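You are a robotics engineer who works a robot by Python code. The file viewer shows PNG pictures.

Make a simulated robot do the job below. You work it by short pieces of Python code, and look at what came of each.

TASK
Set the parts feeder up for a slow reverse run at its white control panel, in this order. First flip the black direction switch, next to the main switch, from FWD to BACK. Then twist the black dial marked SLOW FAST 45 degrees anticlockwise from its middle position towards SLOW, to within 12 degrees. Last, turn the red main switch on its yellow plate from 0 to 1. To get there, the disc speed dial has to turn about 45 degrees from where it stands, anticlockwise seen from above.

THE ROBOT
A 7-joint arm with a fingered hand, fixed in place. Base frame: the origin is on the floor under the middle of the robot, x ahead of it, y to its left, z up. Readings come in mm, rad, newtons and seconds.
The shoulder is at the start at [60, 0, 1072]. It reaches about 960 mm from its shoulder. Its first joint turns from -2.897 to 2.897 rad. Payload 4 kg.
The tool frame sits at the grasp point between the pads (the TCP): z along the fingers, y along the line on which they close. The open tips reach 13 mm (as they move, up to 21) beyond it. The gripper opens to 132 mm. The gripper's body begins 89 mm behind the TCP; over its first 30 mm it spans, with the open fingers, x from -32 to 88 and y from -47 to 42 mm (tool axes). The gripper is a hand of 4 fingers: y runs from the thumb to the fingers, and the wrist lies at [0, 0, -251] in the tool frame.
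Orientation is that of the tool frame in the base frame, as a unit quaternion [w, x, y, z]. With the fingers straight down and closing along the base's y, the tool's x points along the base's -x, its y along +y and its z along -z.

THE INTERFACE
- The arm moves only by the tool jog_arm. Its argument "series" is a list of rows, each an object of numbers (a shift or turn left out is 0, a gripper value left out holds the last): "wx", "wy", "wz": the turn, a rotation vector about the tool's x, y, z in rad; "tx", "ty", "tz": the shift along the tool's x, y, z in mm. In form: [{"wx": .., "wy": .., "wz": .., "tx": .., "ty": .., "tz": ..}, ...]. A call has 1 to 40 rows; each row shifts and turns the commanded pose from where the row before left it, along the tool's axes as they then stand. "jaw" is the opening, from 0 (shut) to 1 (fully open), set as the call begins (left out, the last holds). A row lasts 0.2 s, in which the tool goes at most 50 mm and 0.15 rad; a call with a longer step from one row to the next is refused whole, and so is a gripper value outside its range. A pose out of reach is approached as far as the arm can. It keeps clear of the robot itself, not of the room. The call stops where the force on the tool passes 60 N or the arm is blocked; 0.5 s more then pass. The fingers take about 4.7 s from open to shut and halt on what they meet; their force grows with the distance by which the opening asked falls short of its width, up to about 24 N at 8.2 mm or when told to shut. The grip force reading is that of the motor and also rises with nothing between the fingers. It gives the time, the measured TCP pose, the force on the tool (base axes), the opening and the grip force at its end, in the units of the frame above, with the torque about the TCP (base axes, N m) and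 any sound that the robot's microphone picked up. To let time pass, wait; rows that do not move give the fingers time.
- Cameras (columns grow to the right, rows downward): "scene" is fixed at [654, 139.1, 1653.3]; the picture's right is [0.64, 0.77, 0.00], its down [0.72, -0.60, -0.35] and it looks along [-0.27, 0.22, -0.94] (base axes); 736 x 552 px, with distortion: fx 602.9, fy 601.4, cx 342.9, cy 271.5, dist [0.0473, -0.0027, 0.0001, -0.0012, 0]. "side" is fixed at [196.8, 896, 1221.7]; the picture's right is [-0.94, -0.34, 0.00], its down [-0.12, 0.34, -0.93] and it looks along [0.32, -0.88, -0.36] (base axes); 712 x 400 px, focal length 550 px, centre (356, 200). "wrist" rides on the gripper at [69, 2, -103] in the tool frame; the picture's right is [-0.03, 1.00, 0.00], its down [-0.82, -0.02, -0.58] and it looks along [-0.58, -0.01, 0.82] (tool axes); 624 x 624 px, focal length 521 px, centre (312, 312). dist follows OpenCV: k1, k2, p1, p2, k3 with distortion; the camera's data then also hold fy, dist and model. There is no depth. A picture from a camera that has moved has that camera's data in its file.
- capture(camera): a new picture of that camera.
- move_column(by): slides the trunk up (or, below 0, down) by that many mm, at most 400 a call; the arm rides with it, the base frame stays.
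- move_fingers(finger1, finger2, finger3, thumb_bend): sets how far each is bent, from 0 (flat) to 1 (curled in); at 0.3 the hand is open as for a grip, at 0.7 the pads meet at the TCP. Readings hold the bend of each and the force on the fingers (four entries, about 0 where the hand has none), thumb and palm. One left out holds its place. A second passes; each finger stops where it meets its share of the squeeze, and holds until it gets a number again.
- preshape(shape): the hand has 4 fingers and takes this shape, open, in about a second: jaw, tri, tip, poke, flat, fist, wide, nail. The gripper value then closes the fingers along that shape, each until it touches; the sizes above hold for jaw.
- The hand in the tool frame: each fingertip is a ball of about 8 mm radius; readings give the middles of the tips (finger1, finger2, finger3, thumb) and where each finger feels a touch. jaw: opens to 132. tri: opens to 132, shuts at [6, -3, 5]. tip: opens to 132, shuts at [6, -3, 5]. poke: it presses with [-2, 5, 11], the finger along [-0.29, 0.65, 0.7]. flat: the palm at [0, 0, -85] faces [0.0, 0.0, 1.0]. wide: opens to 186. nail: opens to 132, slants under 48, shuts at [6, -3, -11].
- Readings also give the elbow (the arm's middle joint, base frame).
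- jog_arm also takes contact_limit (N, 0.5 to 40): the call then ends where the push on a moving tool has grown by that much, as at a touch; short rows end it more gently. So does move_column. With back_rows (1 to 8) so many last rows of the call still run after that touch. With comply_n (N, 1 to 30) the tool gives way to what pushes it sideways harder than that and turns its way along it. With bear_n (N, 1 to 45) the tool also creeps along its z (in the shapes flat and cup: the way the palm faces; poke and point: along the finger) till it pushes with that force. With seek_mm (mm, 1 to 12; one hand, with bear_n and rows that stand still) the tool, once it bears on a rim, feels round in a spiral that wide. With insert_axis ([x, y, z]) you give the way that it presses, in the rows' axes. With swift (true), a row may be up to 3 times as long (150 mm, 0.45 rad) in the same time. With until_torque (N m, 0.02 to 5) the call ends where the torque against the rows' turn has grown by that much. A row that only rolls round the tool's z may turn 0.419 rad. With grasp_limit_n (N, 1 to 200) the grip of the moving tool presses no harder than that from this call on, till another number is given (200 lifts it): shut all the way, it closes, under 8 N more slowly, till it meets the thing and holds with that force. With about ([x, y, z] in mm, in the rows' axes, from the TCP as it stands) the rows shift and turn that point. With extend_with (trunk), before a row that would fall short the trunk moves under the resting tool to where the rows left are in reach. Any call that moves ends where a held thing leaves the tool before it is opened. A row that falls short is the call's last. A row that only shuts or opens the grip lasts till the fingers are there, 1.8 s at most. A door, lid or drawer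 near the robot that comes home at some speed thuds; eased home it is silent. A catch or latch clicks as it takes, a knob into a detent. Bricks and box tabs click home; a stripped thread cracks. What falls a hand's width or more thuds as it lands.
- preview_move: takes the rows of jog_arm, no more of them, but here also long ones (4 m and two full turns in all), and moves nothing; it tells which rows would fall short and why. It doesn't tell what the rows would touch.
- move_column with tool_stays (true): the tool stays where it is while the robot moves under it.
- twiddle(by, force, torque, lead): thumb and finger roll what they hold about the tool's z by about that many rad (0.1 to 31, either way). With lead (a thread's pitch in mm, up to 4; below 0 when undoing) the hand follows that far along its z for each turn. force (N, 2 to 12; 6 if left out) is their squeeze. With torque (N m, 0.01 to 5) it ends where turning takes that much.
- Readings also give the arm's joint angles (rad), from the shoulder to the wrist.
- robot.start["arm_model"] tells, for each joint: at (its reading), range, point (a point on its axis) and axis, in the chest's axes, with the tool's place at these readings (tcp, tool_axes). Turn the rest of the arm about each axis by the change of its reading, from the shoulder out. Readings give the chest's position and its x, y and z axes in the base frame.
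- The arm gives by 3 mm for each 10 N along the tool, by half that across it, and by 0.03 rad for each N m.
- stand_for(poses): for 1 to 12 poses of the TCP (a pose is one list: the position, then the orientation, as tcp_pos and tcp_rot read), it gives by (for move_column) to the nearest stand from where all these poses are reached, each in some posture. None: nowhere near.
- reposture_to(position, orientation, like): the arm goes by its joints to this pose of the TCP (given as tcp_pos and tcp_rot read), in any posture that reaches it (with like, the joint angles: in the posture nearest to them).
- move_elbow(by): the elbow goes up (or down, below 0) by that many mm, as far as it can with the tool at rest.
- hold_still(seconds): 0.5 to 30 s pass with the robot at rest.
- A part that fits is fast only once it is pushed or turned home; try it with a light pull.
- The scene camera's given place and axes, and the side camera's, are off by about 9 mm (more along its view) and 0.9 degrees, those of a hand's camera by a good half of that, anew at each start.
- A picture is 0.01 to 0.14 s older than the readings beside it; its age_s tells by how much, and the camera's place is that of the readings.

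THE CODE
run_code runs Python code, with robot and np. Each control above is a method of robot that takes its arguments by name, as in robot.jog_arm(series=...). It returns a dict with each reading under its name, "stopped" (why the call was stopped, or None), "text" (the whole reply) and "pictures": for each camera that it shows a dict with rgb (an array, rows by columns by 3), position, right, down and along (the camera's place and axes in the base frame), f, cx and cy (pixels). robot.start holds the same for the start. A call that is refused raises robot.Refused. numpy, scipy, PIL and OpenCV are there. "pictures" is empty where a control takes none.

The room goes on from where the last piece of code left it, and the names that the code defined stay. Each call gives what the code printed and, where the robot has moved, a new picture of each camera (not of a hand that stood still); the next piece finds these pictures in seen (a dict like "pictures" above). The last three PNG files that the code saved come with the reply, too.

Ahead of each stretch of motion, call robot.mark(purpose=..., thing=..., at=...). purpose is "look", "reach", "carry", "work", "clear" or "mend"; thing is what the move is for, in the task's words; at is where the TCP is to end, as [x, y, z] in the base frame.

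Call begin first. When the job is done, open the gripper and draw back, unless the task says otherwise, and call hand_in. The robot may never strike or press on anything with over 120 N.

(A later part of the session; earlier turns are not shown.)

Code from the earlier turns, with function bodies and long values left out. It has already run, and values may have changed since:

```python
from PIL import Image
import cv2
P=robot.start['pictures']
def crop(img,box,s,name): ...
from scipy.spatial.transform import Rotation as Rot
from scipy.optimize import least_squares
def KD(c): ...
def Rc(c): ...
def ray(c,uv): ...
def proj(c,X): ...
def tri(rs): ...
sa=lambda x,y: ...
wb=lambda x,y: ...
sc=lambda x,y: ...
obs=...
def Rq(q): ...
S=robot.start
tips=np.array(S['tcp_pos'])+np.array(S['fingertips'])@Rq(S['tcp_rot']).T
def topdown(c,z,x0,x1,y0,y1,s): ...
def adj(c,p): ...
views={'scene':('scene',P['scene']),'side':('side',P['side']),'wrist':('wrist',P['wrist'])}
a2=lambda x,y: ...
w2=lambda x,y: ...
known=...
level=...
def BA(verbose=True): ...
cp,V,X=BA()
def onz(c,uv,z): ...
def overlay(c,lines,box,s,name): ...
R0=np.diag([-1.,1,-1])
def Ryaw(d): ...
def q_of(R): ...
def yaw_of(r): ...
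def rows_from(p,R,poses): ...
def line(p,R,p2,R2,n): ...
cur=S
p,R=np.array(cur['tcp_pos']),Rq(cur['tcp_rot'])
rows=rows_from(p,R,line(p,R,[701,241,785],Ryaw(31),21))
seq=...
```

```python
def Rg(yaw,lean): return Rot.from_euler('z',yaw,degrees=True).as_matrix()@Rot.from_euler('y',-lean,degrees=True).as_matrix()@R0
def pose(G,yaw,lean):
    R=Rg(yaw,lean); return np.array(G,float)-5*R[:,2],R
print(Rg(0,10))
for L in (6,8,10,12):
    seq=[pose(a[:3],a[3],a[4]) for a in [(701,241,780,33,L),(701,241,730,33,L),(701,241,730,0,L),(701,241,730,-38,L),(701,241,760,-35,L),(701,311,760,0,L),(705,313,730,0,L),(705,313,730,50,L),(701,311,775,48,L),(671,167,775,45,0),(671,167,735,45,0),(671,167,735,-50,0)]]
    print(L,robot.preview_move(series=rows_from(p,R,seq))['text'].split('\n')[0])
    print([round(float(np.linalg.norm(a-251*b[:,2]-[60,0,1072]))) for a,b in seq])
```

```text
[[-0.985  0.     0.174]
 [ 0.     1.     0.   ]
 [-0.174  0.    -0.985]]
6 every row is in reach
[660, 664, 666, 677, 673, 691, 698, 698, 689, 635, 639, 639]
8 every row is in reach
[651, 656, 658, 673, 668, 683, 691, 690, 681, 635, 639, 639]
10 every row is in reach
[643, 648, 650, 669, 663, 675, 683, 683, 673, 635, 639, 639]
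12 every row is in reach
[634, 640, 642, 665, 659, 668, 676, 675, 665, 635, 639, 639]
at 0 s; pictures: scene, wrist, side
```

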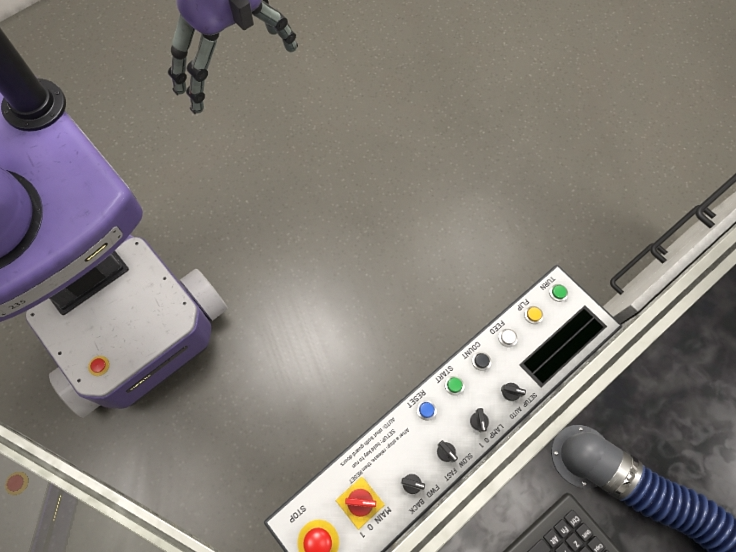

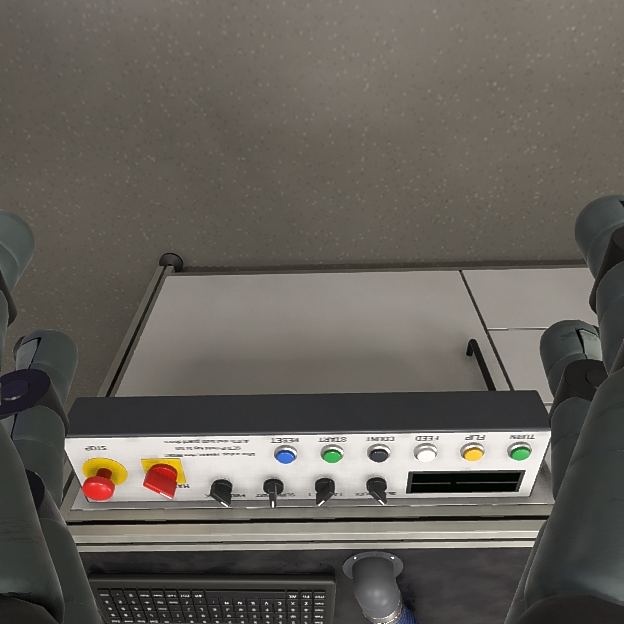

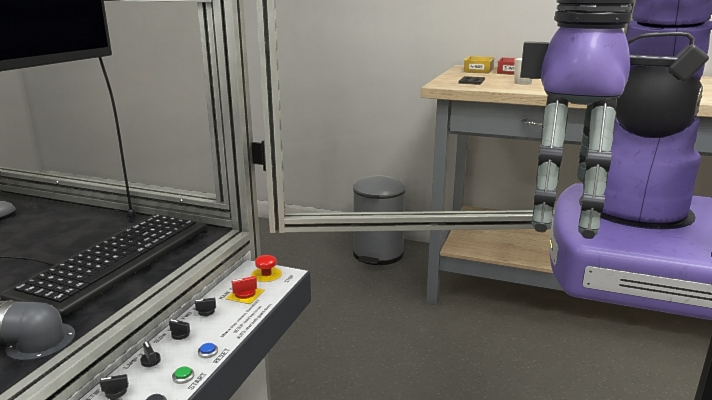

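```python
def show(r):
    for k in ['stopped','clock','tcp_pos','contact_force','torque','grip_width','grip_force','finger forces','fingertips','elbow','joint angles']: print(k,r.get(k))
    R=Rq(r['tcp_rot']); print('yaw %.1f'%yaw_of(r),'G',(np.array(r['tcp_pos'])+5*R[:,2]).round(1),'z',R[:,2])
p2,R2=pose((700,241,778),34,10)
robot.mark(purpose='reach',thing='black direction switch',at=pose((700,241,730),34,10)[0].tolist())
cur=robot.jog_arm(series=[dict(r,jaw=0.22) for r in rows_from(p,R,line(p,R,p2,R2,21))])
print(cur['text']); show(cur)
```

```text
Traceback (most recent call last):
  File "code7", line 7, in <module>
    cur=robot.jog_arm(series=[dict(r,jaw=0.22) for r in rows_from(p,R,line(p,R,p2,R2,21))])
Refused: a row must be an object with the names that the interface gives
at 0 s; pictures: none, as the robot has not moved
```

```python
cur=robot.jog_arm(series=rows_from(p,R,line(p,R,p2,R2,21)),jaw=0.22)
print(cur['text']); show(cur)
```

```text
clock: 4.7
tcp_pos: [700.7, 240.6, 784.5]
tcp_rot: [0.085, -0.291, 0.953, 0.024]
contact_force: [-0.6, -0.3, -0.2]
torque: [-0.02, 0.01, 0.06]
grip_width: 27.9
grip_force: 0.0
shape: jaw
bend: [0.61, 0.61, 0.61, 0.61]
finger forces: [0.1, 0.0, 0.0, 0.0, 0.0, 0.1]
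fingertips: [[17.9, 22.1, 6.2], [-18.5, 22.1, 6.0], [-18.0, -22.0, 6.5], [17.6, -22.7, 4.4]]
joint angles: [-0.323, 1.131, 0.045, 1.065, -0.002, 0.773, -1.824]
elbow: [393.1, 115.6, 1196.3]
joints allow a turn about the tool's z of: [5.411, -1.571]
trunk travel left (down, up): [-517.0, 73.0]
chest position: [-0.1, 0.1, 1071.2]
chest axes: [[1.0, 0.0, -0.0002], [0.0, 1.0, -0.0001], [0.0002, 0.0001, 1.0]]
stopped None
clock 4.7
tcp_pos [700.7, 240.6, 784.5]
contact_force [-0.6, -0.3, -0.2]
torque [-0.02, 0.01, 0.06]
grip_width 27.9
grip_force 0.0
finger forces [0.1, 0.0, 0.0, 0.0, 0.0, 0.1]
fingertips [[17.9, 22.1, 6.2], [-18.5, 22.1, 6.0], [-18.0, -22.0, 6.5], [17.6, -22.7, 4.4]]
elbow [393.1, 115.6, 1196.3]
joint angles [-0.323, 1.131, 0.045, 1.065, -0.002, 0.773, -1.824]
yaw 34.0 G [701.4 241.1 779.6] z [ 0.148  0.095 -0.984]
at 5 s; pictures: scene, wrist, side
```

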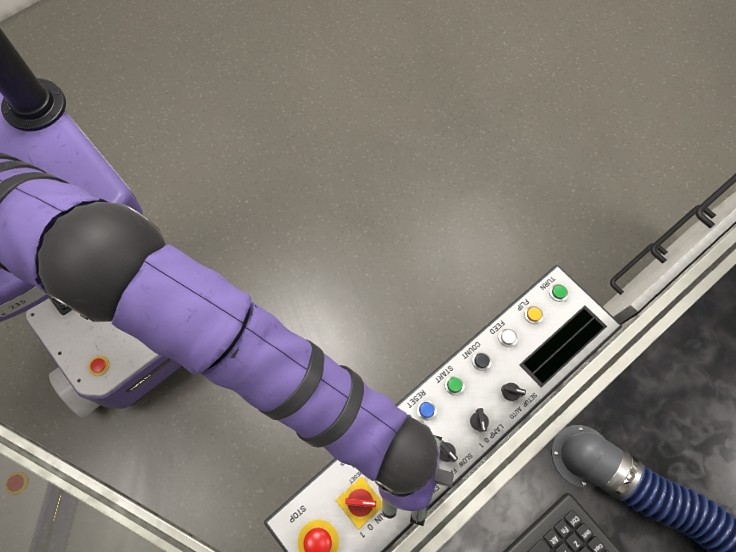

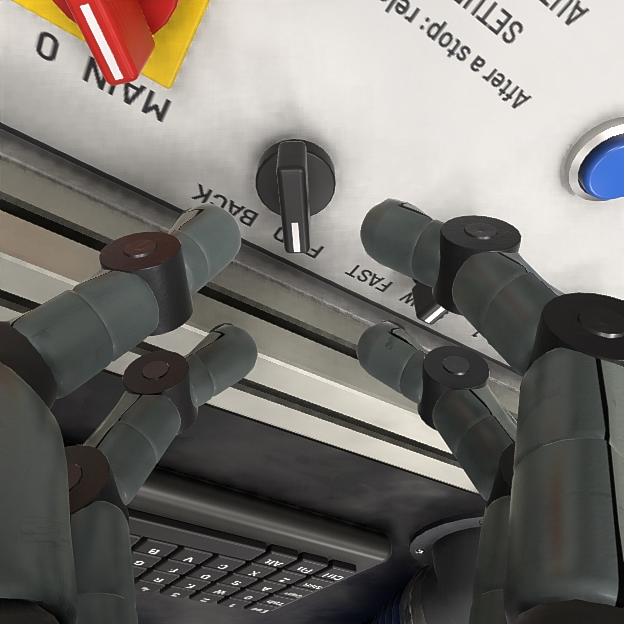

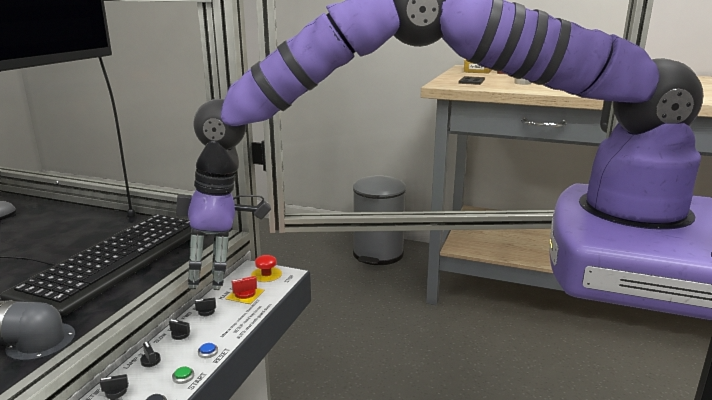

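```python
P1=dict(seen); r1=cur
tips1=np.array(cur['tcp_pos'])+np.array(cur['fingertips'])@Rq(cur['tcp_rot']).T
print({a:b for a,b in P1['wrist'].items() if a!='rgb'})
for c in ('wrist','side'): print(c,proj(P1[c],tips1),proj(adj(P1[c],cp[c]),tips1))
def gam(im,g=0.6): return (255*(im/255.)**g).astype(np.uint8)
crop(gam(P1['wrist']['rgb']),(160,120,460,420),4,'a.png')
crop(P1['wrist']['rgb'],(20,0,220,130),5,'b.png')
crop(gam(P1['side']['rgb']),(160,230,280,350),8,'c.png')
```

```text
{'position': array([626.9, 193.9, 873.1]), 'right': array([-0.538,  0.843, -0.   ]), 'down': array([0.591, 0.377, 0.714]), 'along': array([ 0.602,  0.384, -0.701]), 'f': 521.1, 'cx': 312.0, 'cy': 312.0, 'age_s': 0.039}
wrist [[405.78  221.322]
 [395.121 346.01 ]
 [231.037 346.47 ]
 [208.731 230.44 ]] [[396.377 220.574]
 [387.553 337.894]
 [233.079 338.262]
 [212.669 228.963]]
side [[214.825 286.524]
 [191.19  285.618]
 [192.35  272.735]
 [214.569 272.307]] [[214.246 284.842]
 [190.602 283.866]
 [191.807 271.027]
 [214.037 270.663]]
at 5 s; pictures: a.png, b.png, c.png
```

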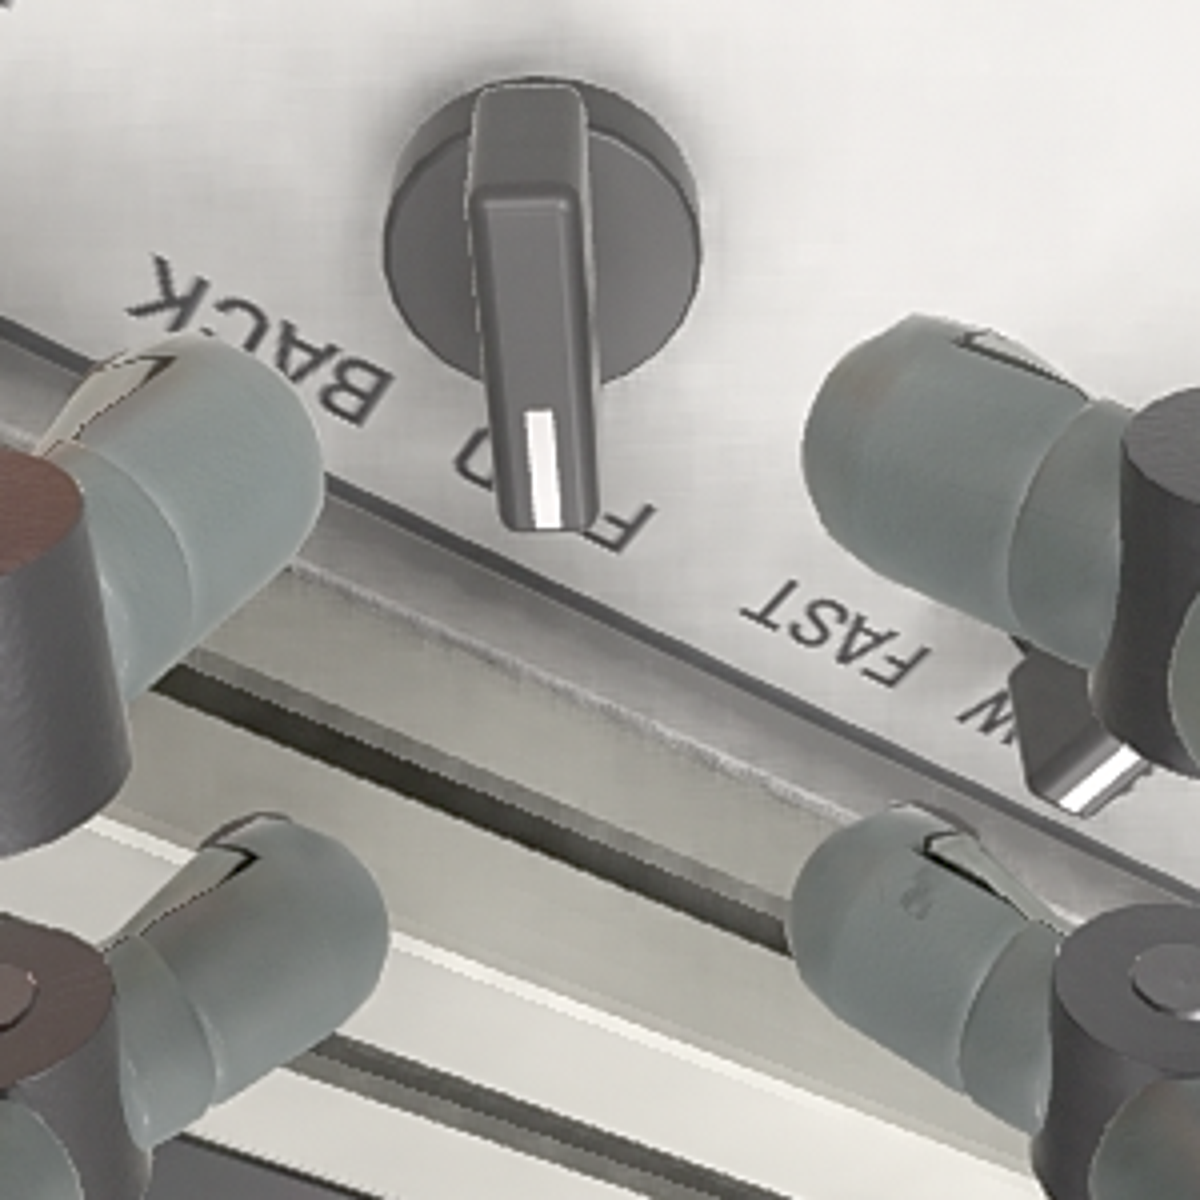

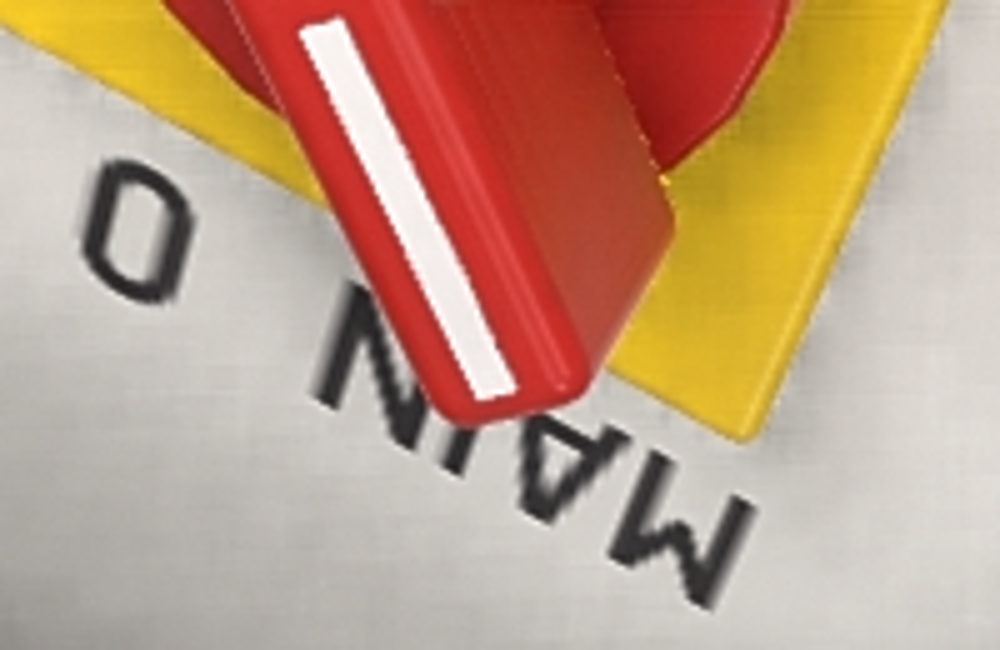

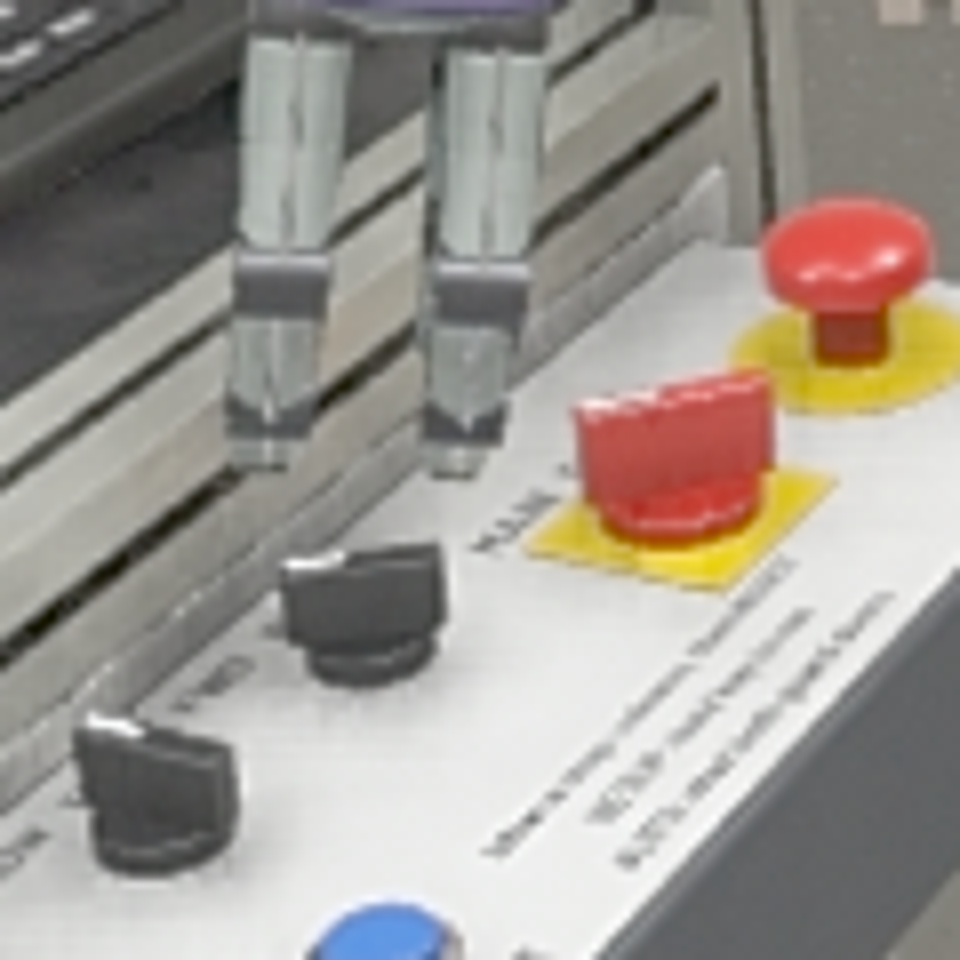

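```python
views['w1']=('wrist',P1['wrist'])
A=lambda x,y:(160+x/4,120+y/4); B=lambda x,y:(20+x/5,y/5); C=lambda x,y:(160+x/8,230+y/8)
obs['dir_mark']['w1']=A(543,470)
obs['main_mark']['w1']=B(412,218)
obs['yp_f+']['w1']=B(750,447)
obs['dir_back']=dict(w1=A(525,193),side=C(440,543),scene=sa(561,602))
obs['blue']['w1']=(620,167)
known+=[('w1',tips1[0],A(943,455)),('w1',tips1[1],A(907,922)),('w1',tips1[2],A(271,932)),('w1',tips1[3],A(186,475)),
        ('side',tips1[0],C(457,440)),('side',tips1[1],C(264,433))]
cp,V,X=BA()
zt=X['dir_mark'][2]
a=onz(V['w1'],A(525,190),zt-0.5); b=onz(V['w1'],A(548,532),zt-0.5)
print(a,b,(a+b)/2,np.linalg.norm(a-b),np.degrees(np.arctan2(*(b-a)[1::-1])))
print('width',np.linalg.norm(onz(V['w1'],A(477,300),zt-1)-onz(V['w1'],A(591,300),zt-1)))
for z in (zt-16,zt-18,zt-20):
    a=onz(V['w1'],A(385,255),z); b=onz(V['w1'],A(702,250),z); print('disc',z,(a+b)/2,np.linalg.norm(a-b))
for v,Xk,uv in known: print(v,(proj(V[v],Xk)[0]-uv).round(1))
```

```text
cost 17.258442943021638 {'scene': array([  5.37 ,  -2.165, -10.148,   0.008,   0.008,   0.009]), 'side': array([ 0.297,  1.019, -3.652, -0.001, -0.002, -0.001]), 'wrist': array([ 1.846, -3.184, -6.902, -0.012, -0.002, -0.   ])}
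blue [642.9 330.  717.5] [0.7 0.7 1. ] {'scene': [-0.2, 0.1], 'wrist': [0.0, 0.1], 'side': [0.0, -0.0], 'w1': [0.2, 0.3]}
green [642.6 390.1 717.8] [0.9 0.7 1.1] {'scene': [-0.0, -0.2], 'wrist': [-0.4, 0.2], 'side': [-0.1, 0.4]}
yp_n+ [651.9 191.  710.4] [1.  0.8 1.3] {'scene': [0.1, -0.2], 'wrist': [-0.5, -0.3], 'side': [-0.6, 0.1]}
yp_n- [652.7 139.8 710.1] [1.1 0.8 1.3] {'scene': [0.2, -0.2], 'wrist': [-0.3, 0.3], 'side': [0.1, 0.1]}
yp_f+ [703.5 191.1 710.3] [0.9 0.6 1.3] {'scene': [0.1, -0.1], 'wrist': [0.1, 0.1], 'side': [-0.9, -0.1], 'w1': [-0.1, -0.7]}
main_mark [686.  173.5 741.9] [0.9 0.6 1.4] {'scene': [-0.0, 0.3], 'wrist': [-0.2, -0.1], 'side': [0.3, -0.2], 'w1': [0.4, 0.1]}
dir_mark [715.2 245.3 736.2] [0.9 0.6 1.2] {'scene': [-0.3, 0.1], 'wrist': [0.8, -0.1], 'side': [0.1, -0.1], 'w1': [-0.3, -0.1]}
dial_mark [716.6 310.2 736. ] [0.9 0.7 1.2] {'scene': [-0.3, -0.1], 'wrist': [0.1, 0.1], 'side': [-0.2, -0.1]}
lamp_mark [714.8 374.8 736.1] [0.9 0.7 1.2] {'scene': [0.3, -0.0], 'wrist': [-0.1, 0.0], 'side': [0.2, 0.1]}
setup_mark [715.1 455.1 736.1] [1.  0.8 1.2] {'scene': [-0.0, 0.2], 'wrist': [0.3, -0.1], 'side': [0.1, -0.1]}
corner_n- [610.7  45.1 709. ] [1.2 1.  2. ] {'scene': [0.2, 0.1], 'side': [0.2, -0.0]}
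turn [642.9 630.1 717.8] [1.3 1.  1.2] {'scene': [-0.1, 0.2], 'wrist': [0.2, -0.1]}
flip [642.9 570.2 717.7] [1.1 0.9 1.2] {'scene': [-0.1, 0.1], 'wrist': [0.1, 0.0]}
count [642.9 449.9 717.8] [1.  0.8 1.2] {'scene': [-0.1, 0.1], 'wrist': [0.1, -0.1]}
disp_n- [685.3 492.9 710.7] [1.1 0.8 1.4] {'scene': [-0.1, -0.0], 'wrist': [0.0, 0.1]}
disp_n+ [685.3 647.3 710.7] [1.3 1.  1.4] {'scene': [-0.1, -0.1], 'wrist': [-0.0, 0.2]}
disp_f+ [732.3 647.9 710.9] [1.4 1.1 1.4] {'scene': [0.1, -0.0], 'wrist': [-0.1, -0.1]}
disp_f- [733.  492.7 711. ] [1.1 0.9 1.4] {'scene': [0.1, 0.1], 'wrist': [-0.0, -0.3]}
dir_back [693.7 230.8 736. ] [0.9 0.6 1.3] {'w1': [-0.1, 0.2], 'side': [0.5, 0.1], 'scene': [0.2, -0.0]}
[693.518 230.76  735.705] [721.026 249.497 735.705] [707.272 240.128 735.705] 33.28305835104368 34.26030512462108
width 8.995716260950692
disc 720.2052246988736 [705.987 239.496 720.205] 27.1780621653623
disc 718.2052246988736 [707.095 240.112 718.205] 27.527715866001987
disc 716.2052246988736 [708.202 240.728 716.205] 27.877369566641566
scene [ 0.3 -0.8]
scene [ 0.  -0.7]
scene [-0.4 -0.4]
scene [-0.1 -0.7]
side [-0.2 -0.5]
side [0.1 0.3]
w1 [-1.6 -0.5]
w1 [-1.2 -1. ]
w1 [ 1.6 -3.2]
w1 [1.1 3.1]
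side [-0.5 -0.1]
side [ 0.1 -0.2]
at 5 s; pictures: none, as the robot has not moved
```

```python
Rt=Rq(r1['tcp_rot']); pt=np.array(r1['tcp_pos'])
def ontool(uv,x):
    o,d=ray(V['w1'],uv); o=Rt.T@(o-pt); d=Rt.T@d; return o+d*(x-o[0])/d[0]
print(ontool((453,365),-8),ontool((156,371),-8),ontool((74,478),-7),ontool((480,233),28),ontool((598,320),29))
for uv in [(300,262),(233,262),(280,360),(300,366),(300,400)]:
    print(uv,[onz(V['w1'],uv,z).round(0) for z in (710,725,750,755,760)])
for uv in [(470,474),(474,478),(487,491),(502,506)]:
    print(uv,[onz(V['scene'],uv,z).round(0) for z in (710,755)])
print([onz(V['wrist'],(300,533),z).round(0) for z in (750,755,760)])
```

```text
[ -8.     35.626 -12.535] [ -8.    -36.086 -12.845] [ -7.    -44.112 -44.078] [ 28.     35.887 -13.766] [ 29.     45.507 -44.014]
(300, 262) [array([743., 264., 710.]), array([732., 257., 725.]), array([713., 246., 750.]), array([710., 244., 755.]), array([706., 242., 760.])]
(233, 262) [array([758., 240., 710.]), array([746., 236., 725.]), array([725., 228., 750.]), array([721., 227., 755.]), array([716., 225., 760.])]
(280, 360) [array([804., 289., 710.]), array([788., 281., 725.]), array([760., 266., 750.]), array([754., 263., 755.]), array([749., 260., 760.])]
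(300, 366) [array([803., 301., 710.]), array([786., 291., 725.]), array([759., 274., 750.]), array([753., 271., 755.]), array([748., 268., 760.])]
(300, 400) [array([829., 317., 710.]), array([810., 305., 725.]), array([779., 286., 750.]), array([772., 283., 755.]), array([766., 279., 760.])]
(470, 474) [array([753., 317., 710.]), array([748., 308., 755.])]
(474, 478) [array([761., 317., 710.]), array([756., 309., 755.])]
(487, 491) [array([786., 319., 710.]), array([780., 311., 755.])]
(502, 506) [array([814., 321., 710.]), array([807., 313., 755.])]
[array([763., 345., 750.]), array([755., 345., 755.]), array([746., 346., 760.])]
at 5 s; pictures: none, as the robot has not moved
```

```python
def here(): return np.array(cur['tcp_pos']),Rq(cur['tcp_rot'])
Gd=np.array([707.2,240.1,730.])
p,R=here(); p2,R2=pose(Gd,34.5,10)
n=8; poses=[]
for i in range(1,n+1):
    s=i/n; sx=min(1,s*1.8)
    poses.append((p+(p2-p)*np.array([sx,sx,s]),R@Rot.from_rotvec(Rot.from_matrix(R.T@R2).as_rotvec()*sx).as_matrix()))
robot.mark(purpose='reach',thing='black direction switch',at=p2.tolist())
cur=robot.jog_arm(series=rows_from(p,R,poses),jaw=0.14,contact_limit=8)
show(cur)
```

```text
stopped None
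clock 7.1
tcp_pos [705.5, 237.9, 735.6]
contact_force [1.1, 0.5, -0.4]
torque [0.04, -0.04, 0.0]
grip_width 17.7
grip_force 0.1
finger forces [0.1, 0.0, 0.1, 0.0, 0.0, 0.0]
fingertips [[18.1, 16.9, 4.9], [-17.1, 16.9, 4.3], [-18.0, -17.4, 5.0], [17.8, -17.4, 4.9]]
elbow [406.0, 112.3, 1154.5]
joint angles [-0.307, 1.243, 0.061, 0.988, -0.009, 0.744, -1.845]
yaw 34.3 G [706.2 238.4 730.7] z [ 0.142  0.102 -0.985]
at 7 s; pictures: scene, wrist, side
```

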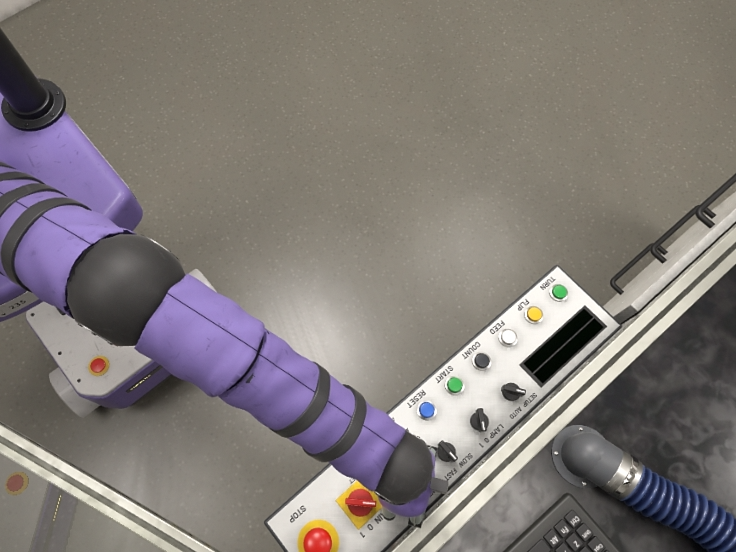

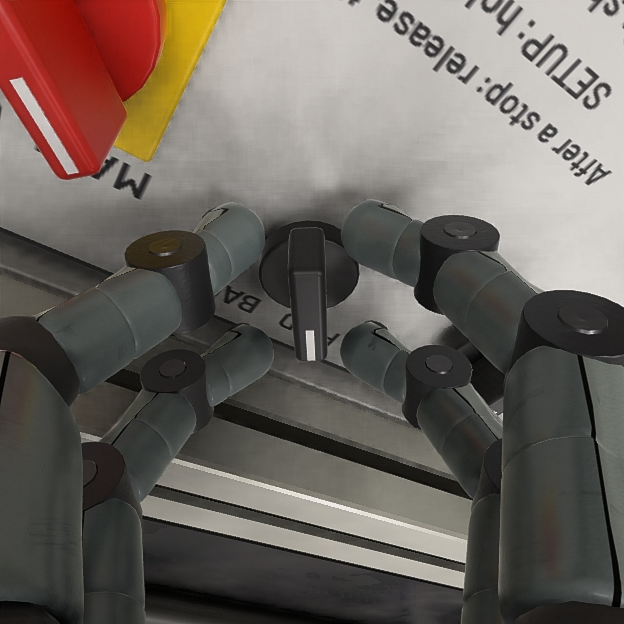

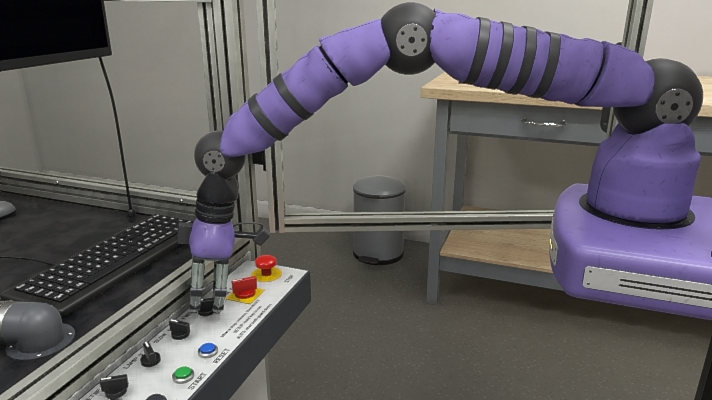

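```python
P2=dict(seen); r2=cur
c=adj(P2['wrist'],cp['wrist'])
tips2=np.array(cur['tcp_pos'])+np.array(cur['fingertips'])@Rq(cur['tcp_rot']).T
def barbox(cen,yaw,L,W,z):
    u=np.array([np.cos(np.radians(yaw)),np.sin(np.radians(yaw)),0]); v=np.array([-u[1],u[0],0]); o=np.array([cen[0],cen[1],z])
    return [o+a*L/2*u+b*W/2*v for a,b in [(1,1),(1,-1),(-1,-1),(-1,1),(1,1)]]
def circ(c,X,r):
    d=X-c['position']; d/=np.linalg.norm(d); u=np.cross(d,[0,0,1]); u/=np.linalg.norm(u); v=np.cross(d,u)
    return [X+r*(np.cos(t)*u+np.sin(t)*v) for t in np.linspace(0,2*np.pi,40)]
c['rgb']=gam(c['rgb'])
overlay(c,[(barbox(Gd,34.5,33,9,735.7),(255,0,0))]+[(circ(c,t,8),(0,255,0)) for t in tips2],(190,180,430,420),5,'a.png')
print(proj(c,X['dir_mark']),proj(c,X['dir_back']),proj(c,X['main_mark']),proj(c,X['yp_f+']))
```

```text
[[308.92  341.318]] [[306.189 266.839]] [[ 44.998 123.448]] [[147.718 157.641]]
at 7 s; pictures: a.png
```

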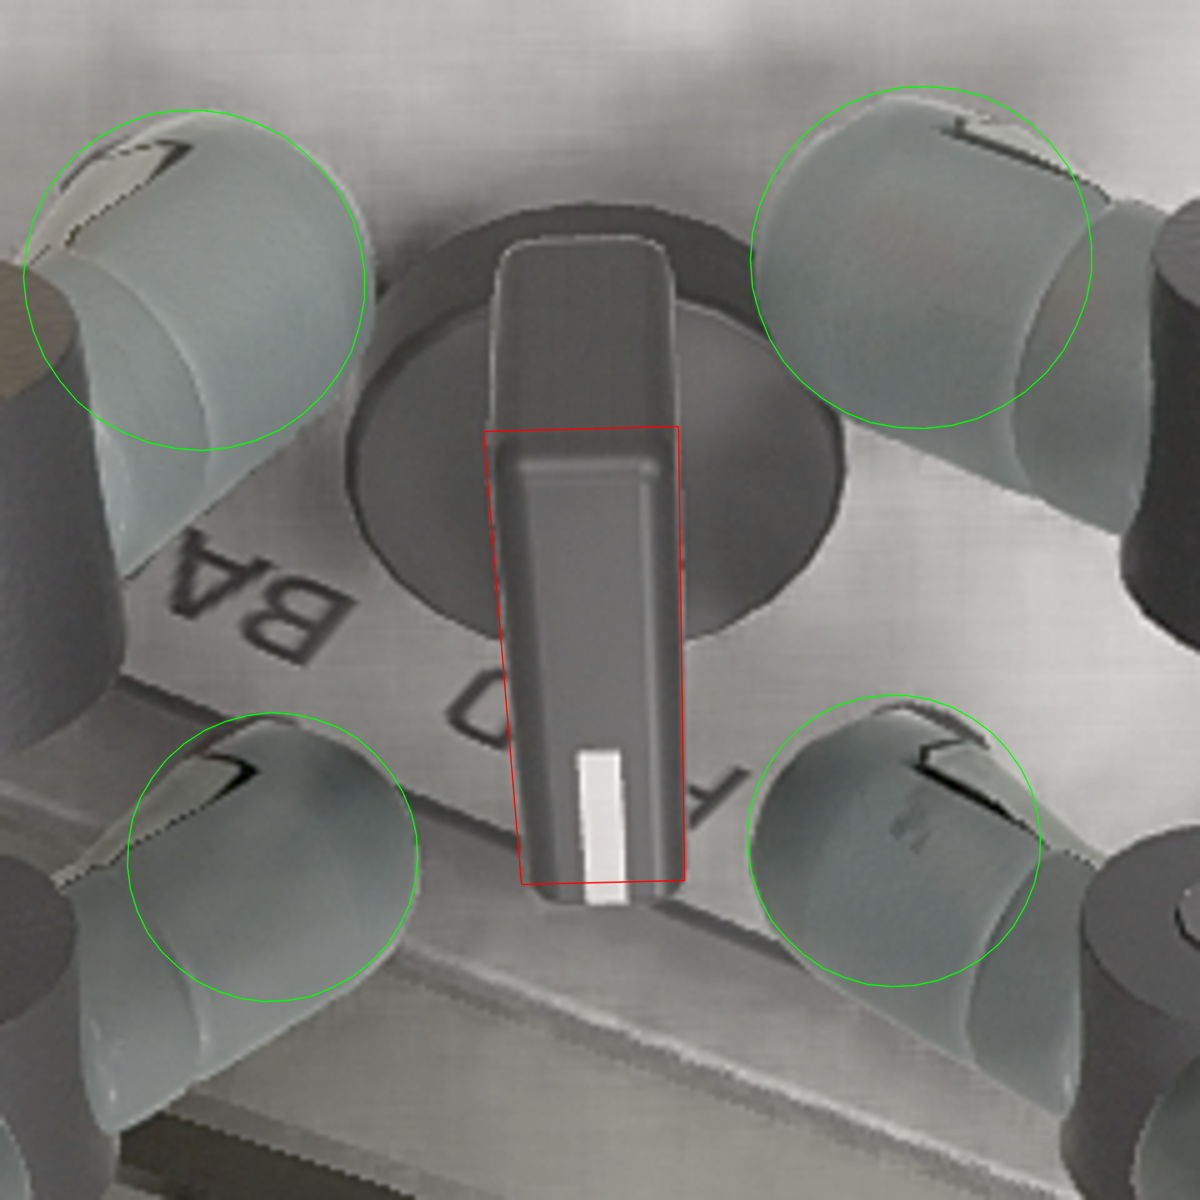

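```python
views['w2']=('wrist',P2['wrist'])
A2=lambda x,y:(190+x/5,180+y/5)
obs['dir_mark']['w2']=A2(603,829); obs['dir_back']['w2']=A2(585,452); obs['main_mark']['w2']=(45,128); obs['yp_f+']['w2']=(149,162)
cp,V,X=BA(False)
for k in ['dir_mark','dir_back','dial_mark','main_mark','yp_f+','yp_n-','yp_n+']: print(k,X[k],{v:(proj(V[v],X[k])[0]-uv).round(1).tolist() for v,uv in obs[k].items()})
print(cp)
zt=X['dir_mark'][2]
a=onz(V['w2'],A2(585,448),zt-0.5); b=onz(V['w2'],A2(607,905),zt-0.5)
print(a,b,(a+b)/2,np.linalg.norm(a-b),np.degrees(np.arctan2(*(b-a)[1::-1])))
print(tips2, tips2.mean(0))
```

```text
dir_mark [714.422 245.175 737.987] {'scene': [-0.5, 0.0], 'wrist': [0.6, -0.1], 'side': [0.2, -0.2], 'w1': [0.2, 1.2], 'w2': [-0.4, -0.7]}
dir_back [693.079 230.629 737.654] {'w1': [-0.0, 0.9], 'side': [0.6, 0.1], 'scene': [0.0, 0.1], 'w2': [0.0, -0.4]}
dial_mark [716.164 310.077 737.775] {'scene': [-0.2, -0.1], 'wrist': [0.1, 0.1], 'side': [-0.2, -0.2]}
main_mark [685.154 174.17  743.802] {'scene': [0.2, 0.0], 'wrist': [-0.0, 0.0], 'side': [0.2, -0.2], 'w1': [0.6, 0.9], 'w2': [-0.3, -0.6]}
yp_f+ [702.849 191.654 712.297] {'scene': [0.3, -0.3], 'wrist': [0.2, 0.2], 'side': [-1.0, -0.1], 'w1': [0.3, 0.4], 'w2': [-0.6, -1.2]}
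yp_n- [652.007 140.314 711.894] {'scene': [0.2, -0.3], 'wrist': [-0.3, 0.3], 'side': [0.1, 0.1]}
yp_n+ [651.299 191.426 712.169] {'scene': [0.1, -0.3], 'wrist': [-0.5, -0.2], 'side': [-0.6, 0.1]}
{'scene': array([ 2.507, -1.816, -8.91 ,  0.008,  0.012,  0.01 ]), 'side': array([ 0.026,  0.765, -3.307, -0.001, -0.002,  0.002]), 'wrist': array([ 1.722, -3.596, -6.36 , -0.015, -0.001,  0.001])}
[693.106 230.636 737.487] [720.38  249.377 737.487] [706.743 240.007 737.487] 33.09194446771944 34.49434373827654
[[681.936 242.31  727.694]
 [710.483 261.781 734.425]
 [730.666 234.033 733.738]
 [701.531 214.157 727.592]] [706.154 238.07  730.862]
at 7 s; pictures: none, as the robot has not moved
```

```python
Gd=np.array([707.0,240.1,730.5])
p,R=here(); p2,R2=pose(Gd,34.5,10)
cur=robot.jog_arm(series=rows_from(p,R,[(p2,R2)])+[{'tx':0}]*3,jaw=0)
print(cur['text']); show(cur)
```

```text
clock: 8.4
tcp_pos: [707.8, 239.5, 734.0]
tcp_rot: [0.083, -0.3, 0.95, 0.024]
contact_force: [1.9, 1.0, 0.4]
mean force: [0.7, 0.14, 0.14]
torque: [-0.05, 0.14, 0.05]
grip_width: 4.4
grip_force: 24.0
shape: jaw
bend: [0.69, 0.7, 0.7, 0.68]
finger forces: [24.5, 20.2, 20.7, 0.0, 22.1, 0.1]
fingertips: [[18.3, 9.4, 4.1], [-18.5, 7.6, 5.6], [-17.8, -9.0, 4.6], [19.2, -9.7, 5.1]]
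touch: [[17.1, 5.6, 7.7], [-15.5, 4.2, 4.0], [-15.5, -4.9, 3.9], [18.6, -4.0, 5.0]]
joint angles: [-0.314, 1.248, 0.058, 0.977, -0.014, 0.749, -1.845]
elbow: [405.9, 113.8, 1155.3]
joints allow a turn about the tool's z of: [5.236, -1.396]
trunk travel left (down, up): [-517.0, 73.0]
chest position: [0.3, 0.2, 1071.2]
chest axes: [[1.0, 0.0, -0.0006], [0.0, 1.0, -0.0002], [0.0006, 0.0002, 1.0]]
stopped None
clock 8.4
tcp_pos [707.8, 239.5, 734.0]
contact_force [1.9, 1.0, 0.4]
torque [-0.05, 0.14, 0.05]
grip_width 4.4
grip_force 24.0
finger forces [24.5, 20.2, 20.7, 0.0, 22.1, 0.1]
fingertips [[18.3, 9.4, 4.1], [-18.5, 7.6, 5.6], [-17.8, -9.0, 4.6], [19.2, -9.7, 5.1]]
elbow [405.9, 113.8, 1155.3]
joint angles [-0.314, 1.248, 0.058, 0.977, -0.014, 0.749, -1.845]
yaw 35.1 G [708.5 240.  729.1] z [ 0.143  0.095 -0.985]
at 8 s; pictures: scene, wrist, side
```

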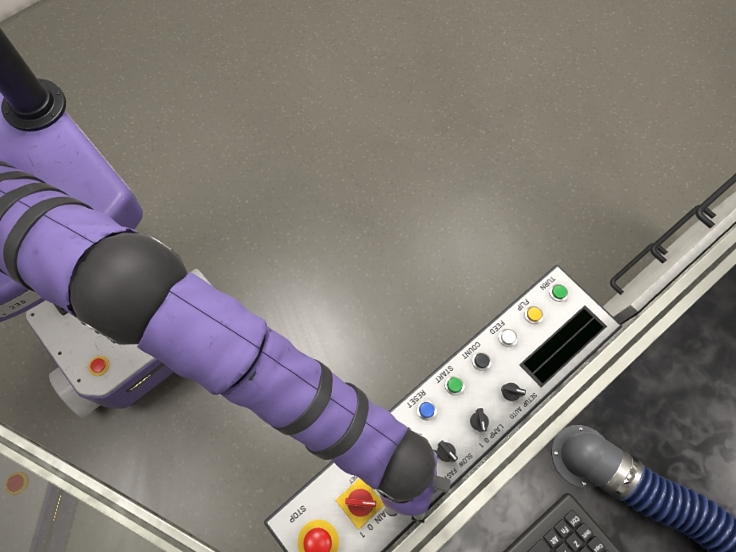

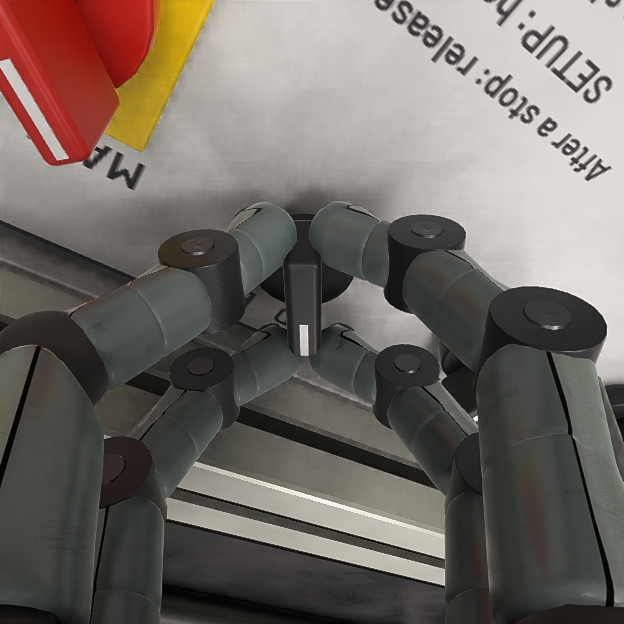

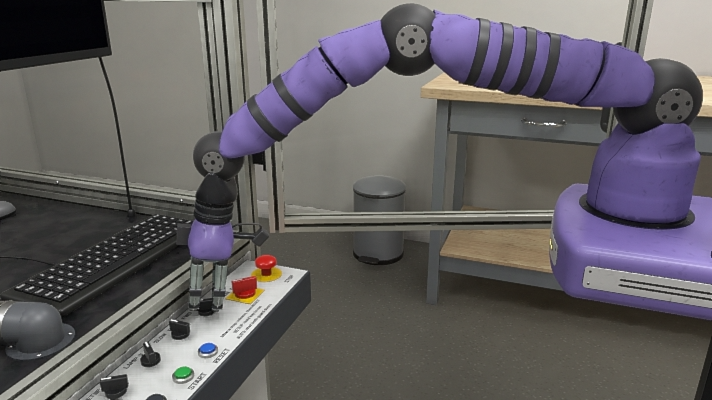

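```python
def turn_poses(p,R,cen,deg,n):
    out=[]
    for i in range(1,n+1):
        s=i/n; s=0.5*s+0.25*(1-np.cos(np.pi*s))
        Q=Rot.from_euler('z',deg*s,degrees=True).as_matrix(); out.append((cen+Q@(p-cen),Q@R))
    return out
p,R=here()
poses=turn_poses(p,R,np.array([707.6,240.1,730]),-70,10)
robot.mark(purpose='work',thing='black direction switch',at=poses[-1][0].tolist())
cur=robot.jog_arm(series=rows_from(p,R,poses),until_torque=0.9)
print(cur['text']); show(cur)
```

```text
clock: 10.8
tcp_pos: [707.7, 239.0, 733.9]
tcp_rot: [0.08, 0.3, 0.95, -0.026]
contact_force: [4.8, -0.4, -0.1]
torque: [0.1, -0.01, 0.17]
grip_width: 4.3
grip_force: 24.5
shape: jaw
bend: [0.69, 0.7, 0.7, 0.68]
finger forces: [26.5, 24.5, 21.2, 0.0, 23.3, 0.0]
fingertips: [[18.3, 9.4, 4.1], [-17.7, 8.7, 5.1], [-17.3, -8.1, 4.9], [18.2, -9.2, 4.0]]
touch: [[16.2, 6.4, 8.2], [-16.5, 5.5, 4.0], [-16.3, -4.4, 4.4], [18.1, -3.1, 3.9]]
joint angles: [-0.524, 1.335, -0.307, 0.817, 0.187, 0.927, -0.604]
elbow: [382.7, 176.5, 1124.1]
joints allow a turn about the tool's z of: [3.84, -2.618]
trunk travel left (down, up): [-517.0, 73.0]
chest position: [1.0, 0.4, 1071.9]
chest axes: [[1.0, 0.0, -0.0007], [0.0, 1.0, -0.0001], [0.0007, 0.0001, 1.0]]
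heard: click
stopped None
clock 10.8
tcp_pos [707.7, 239.0, 733.9]
contact_force [4.8, -0.4, -0.1]
torque [0.1, -0.01, 0.17]
grip_width 4.3
grip_force 24.5
finger forces [26.5, 24.5, 21.2, 0.0, 23.3, 0.0]
fingertips [[18.3, 9.4, 4.1], [-17.7, 8.7, 5.1], [-17.3, -8.1, 4.9], [18.2, -9.2, 4.0]]
elbow [382.7, 176.5, 1124.1]
joint angles [-0.524, 1.335, -0.307, 0.817, 0.187, 0.927, -0.604]
yaw -35.0 G [708.4 238.5 729. ] z [ 0.136 -0.097 -0.986]
at 11 s; pictures: scene, wrist, side
```

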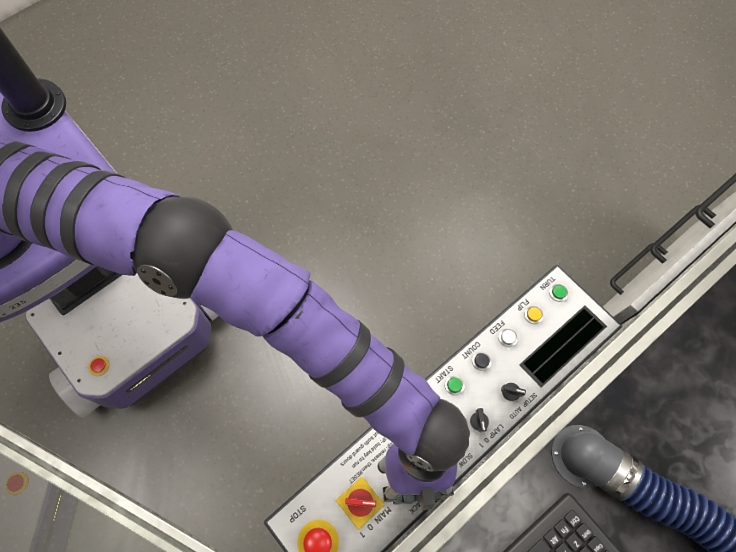

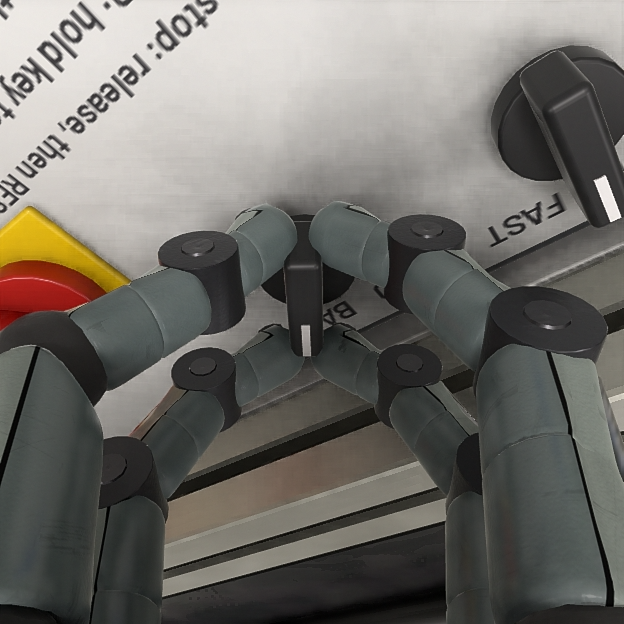

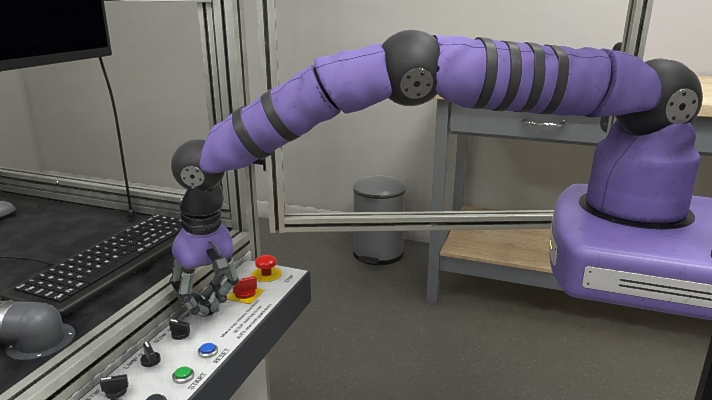

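```python
P3=dict(seen); c=adj(P3['wrist'],cp['wrist'])
def bar(c,back,front,z):
    a=onz(c,back,z); b=onz(c,front,z); print('centre',((a+b)/2).round(1),'len %.1f'%np.linalg.norm(a-b),'yaw %.1f'%np.degrees(np.arctan2(*(b-a)[1::-1])))
bar(c,(303,263),(306,357),737); bar(c,(569,97),(615,221),737)
Gs=np.array([707.2,310.0,730.5])
p,R=here()
up=p+[0,0,28]
robot.mark(purpose='clear',thing='black direction switch',at=up.tolist())
cur=robot.jog_arm(series=[{'tx':0}],jaw=0.14)
show(cur)
assert cur['grip_width']>14
p,R=here()
p2,R2=pose(Gs+[0,0,27],0,10)
poses=[(p+[0,0,8],R),(p+[0,0,20],R),(p+[0,0,29],R)]
L=line(p+[0,0,29],R,p2,R2,7)
poses+=[(a+[0,0,7*np.sin(np.pi*(i+1)/7)],b) for i,(a,b) in enumerate(L)]
robot.mark(purpose='reach',thing='black dial marked SLOW FAST',at=pose(Gs,0,10)[0].tolist())
cur=robot.jog_arm(series=rows_from(p,R,poses))
show(cur)
```

```text
centre [705.9 239.2 737. ] len 33.2 yaw -35.9
centre [706.2 308.4 737. ] len 32.2 yaw -0.7
stopped None
clock 12.3
tcp_pos [707.8, 239.1, 734.4]
contact_force [0.7, -0.3, 0.4]
torque [-0.01, 0.01, -0.05]
grip_width 18.9
grip_force 0.1
finger forces [0.1, 0.0, 0.0, 0.0, 0.0, 0.1]
fingertips [[17.9, 17.0, 4.4], [-18.3, 16.3, 5.0], [-18.4, -17.1, 5.2], [18.7, -17.6, 5.0]]
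elbow [386.6, 174.5, 1124.0]
joint angles [-0.522, 1.339, -0.309, 0.808, 0.187, 0.934, -0.6]
yaw -35.3 G [708.5 238.6 729.5] z [ 0.136 -0.1   -0.986]
stopped None
clock 14.8
tcp_pos [703.2, 311.6, 761.5]
contact_force [0.2, 0.3, -0.3]
torque [0.02, -0.02, 0.01]
grip_width 18.9
grip_force 0.2
finger forces [0.0, 0.0, 0.0, 0.1, 0.0, 0.0]
fingertips [[17.9, 17.0, 4.4], [-18.3, 16.3, 5.0], [-18.4, -17.1, 5.2], [18.7, -17.6, 5.0]]
elbow [379.0, 182.8, 1128.6]
joint angles [-0.534, 1.312, -0.152, 0.749, 0.073, 0.932, -1.105]
yaw -0.1 G [704.1 311.6 756.6] z [ 0.175 -0.004 -0.985]
at 15 s; pictures: scene, wrist, side
```

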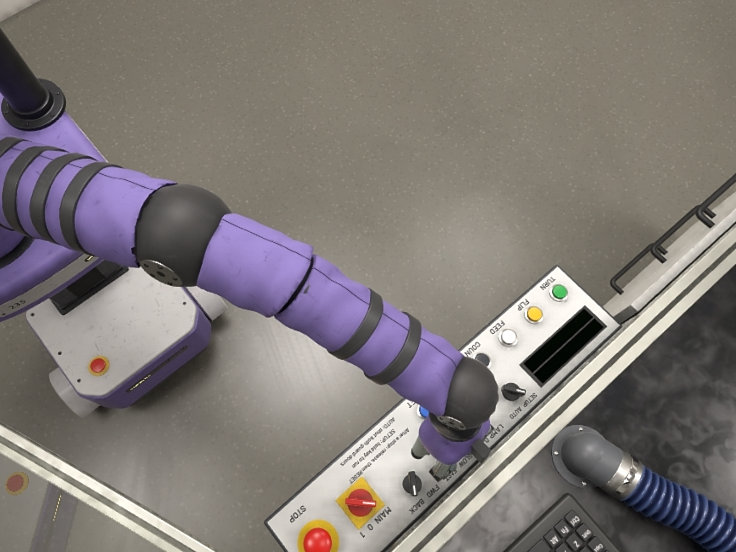

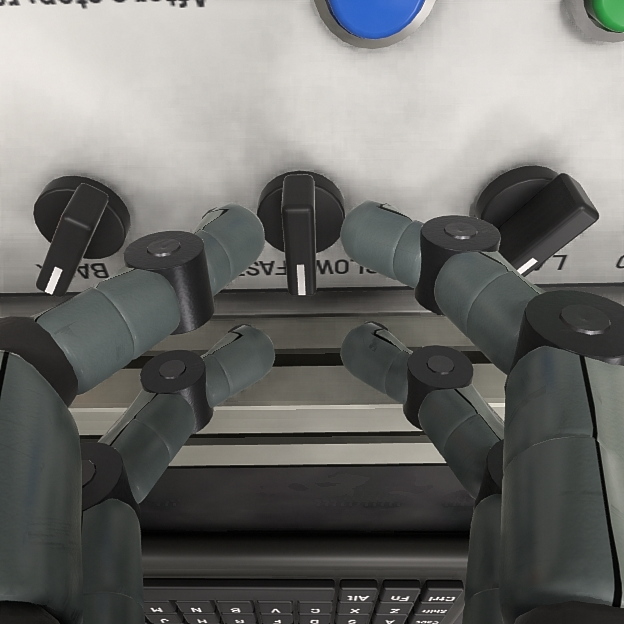

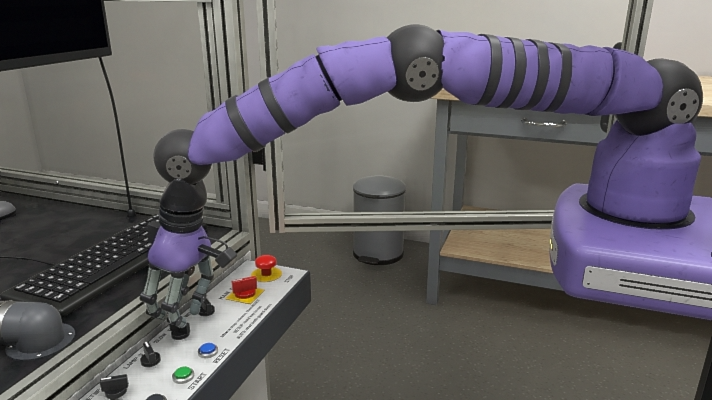

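```python
P4=dict(seen); c=adj(P4['wrist'],cp['wrist']); c['rgb']=gam(c['rgb'])
overlay(c,[(barbox(Gd,-35,33,9,737),(255,0,0)),(barbox(Gs,0,33,9,737),(255,0,0))],(20,150,380,320),4,'a.png')
bar(c,(298.5,206),(302,296),737); bar(c,(84,221),(49,294),737)
```

```text
centre [706.4 309.3 737. ] len 33.0 yaw -0.8
centre [706.3 241.8 737. ] len 33.4 yaw -36.9
at 15 s; pictures: a.png
```

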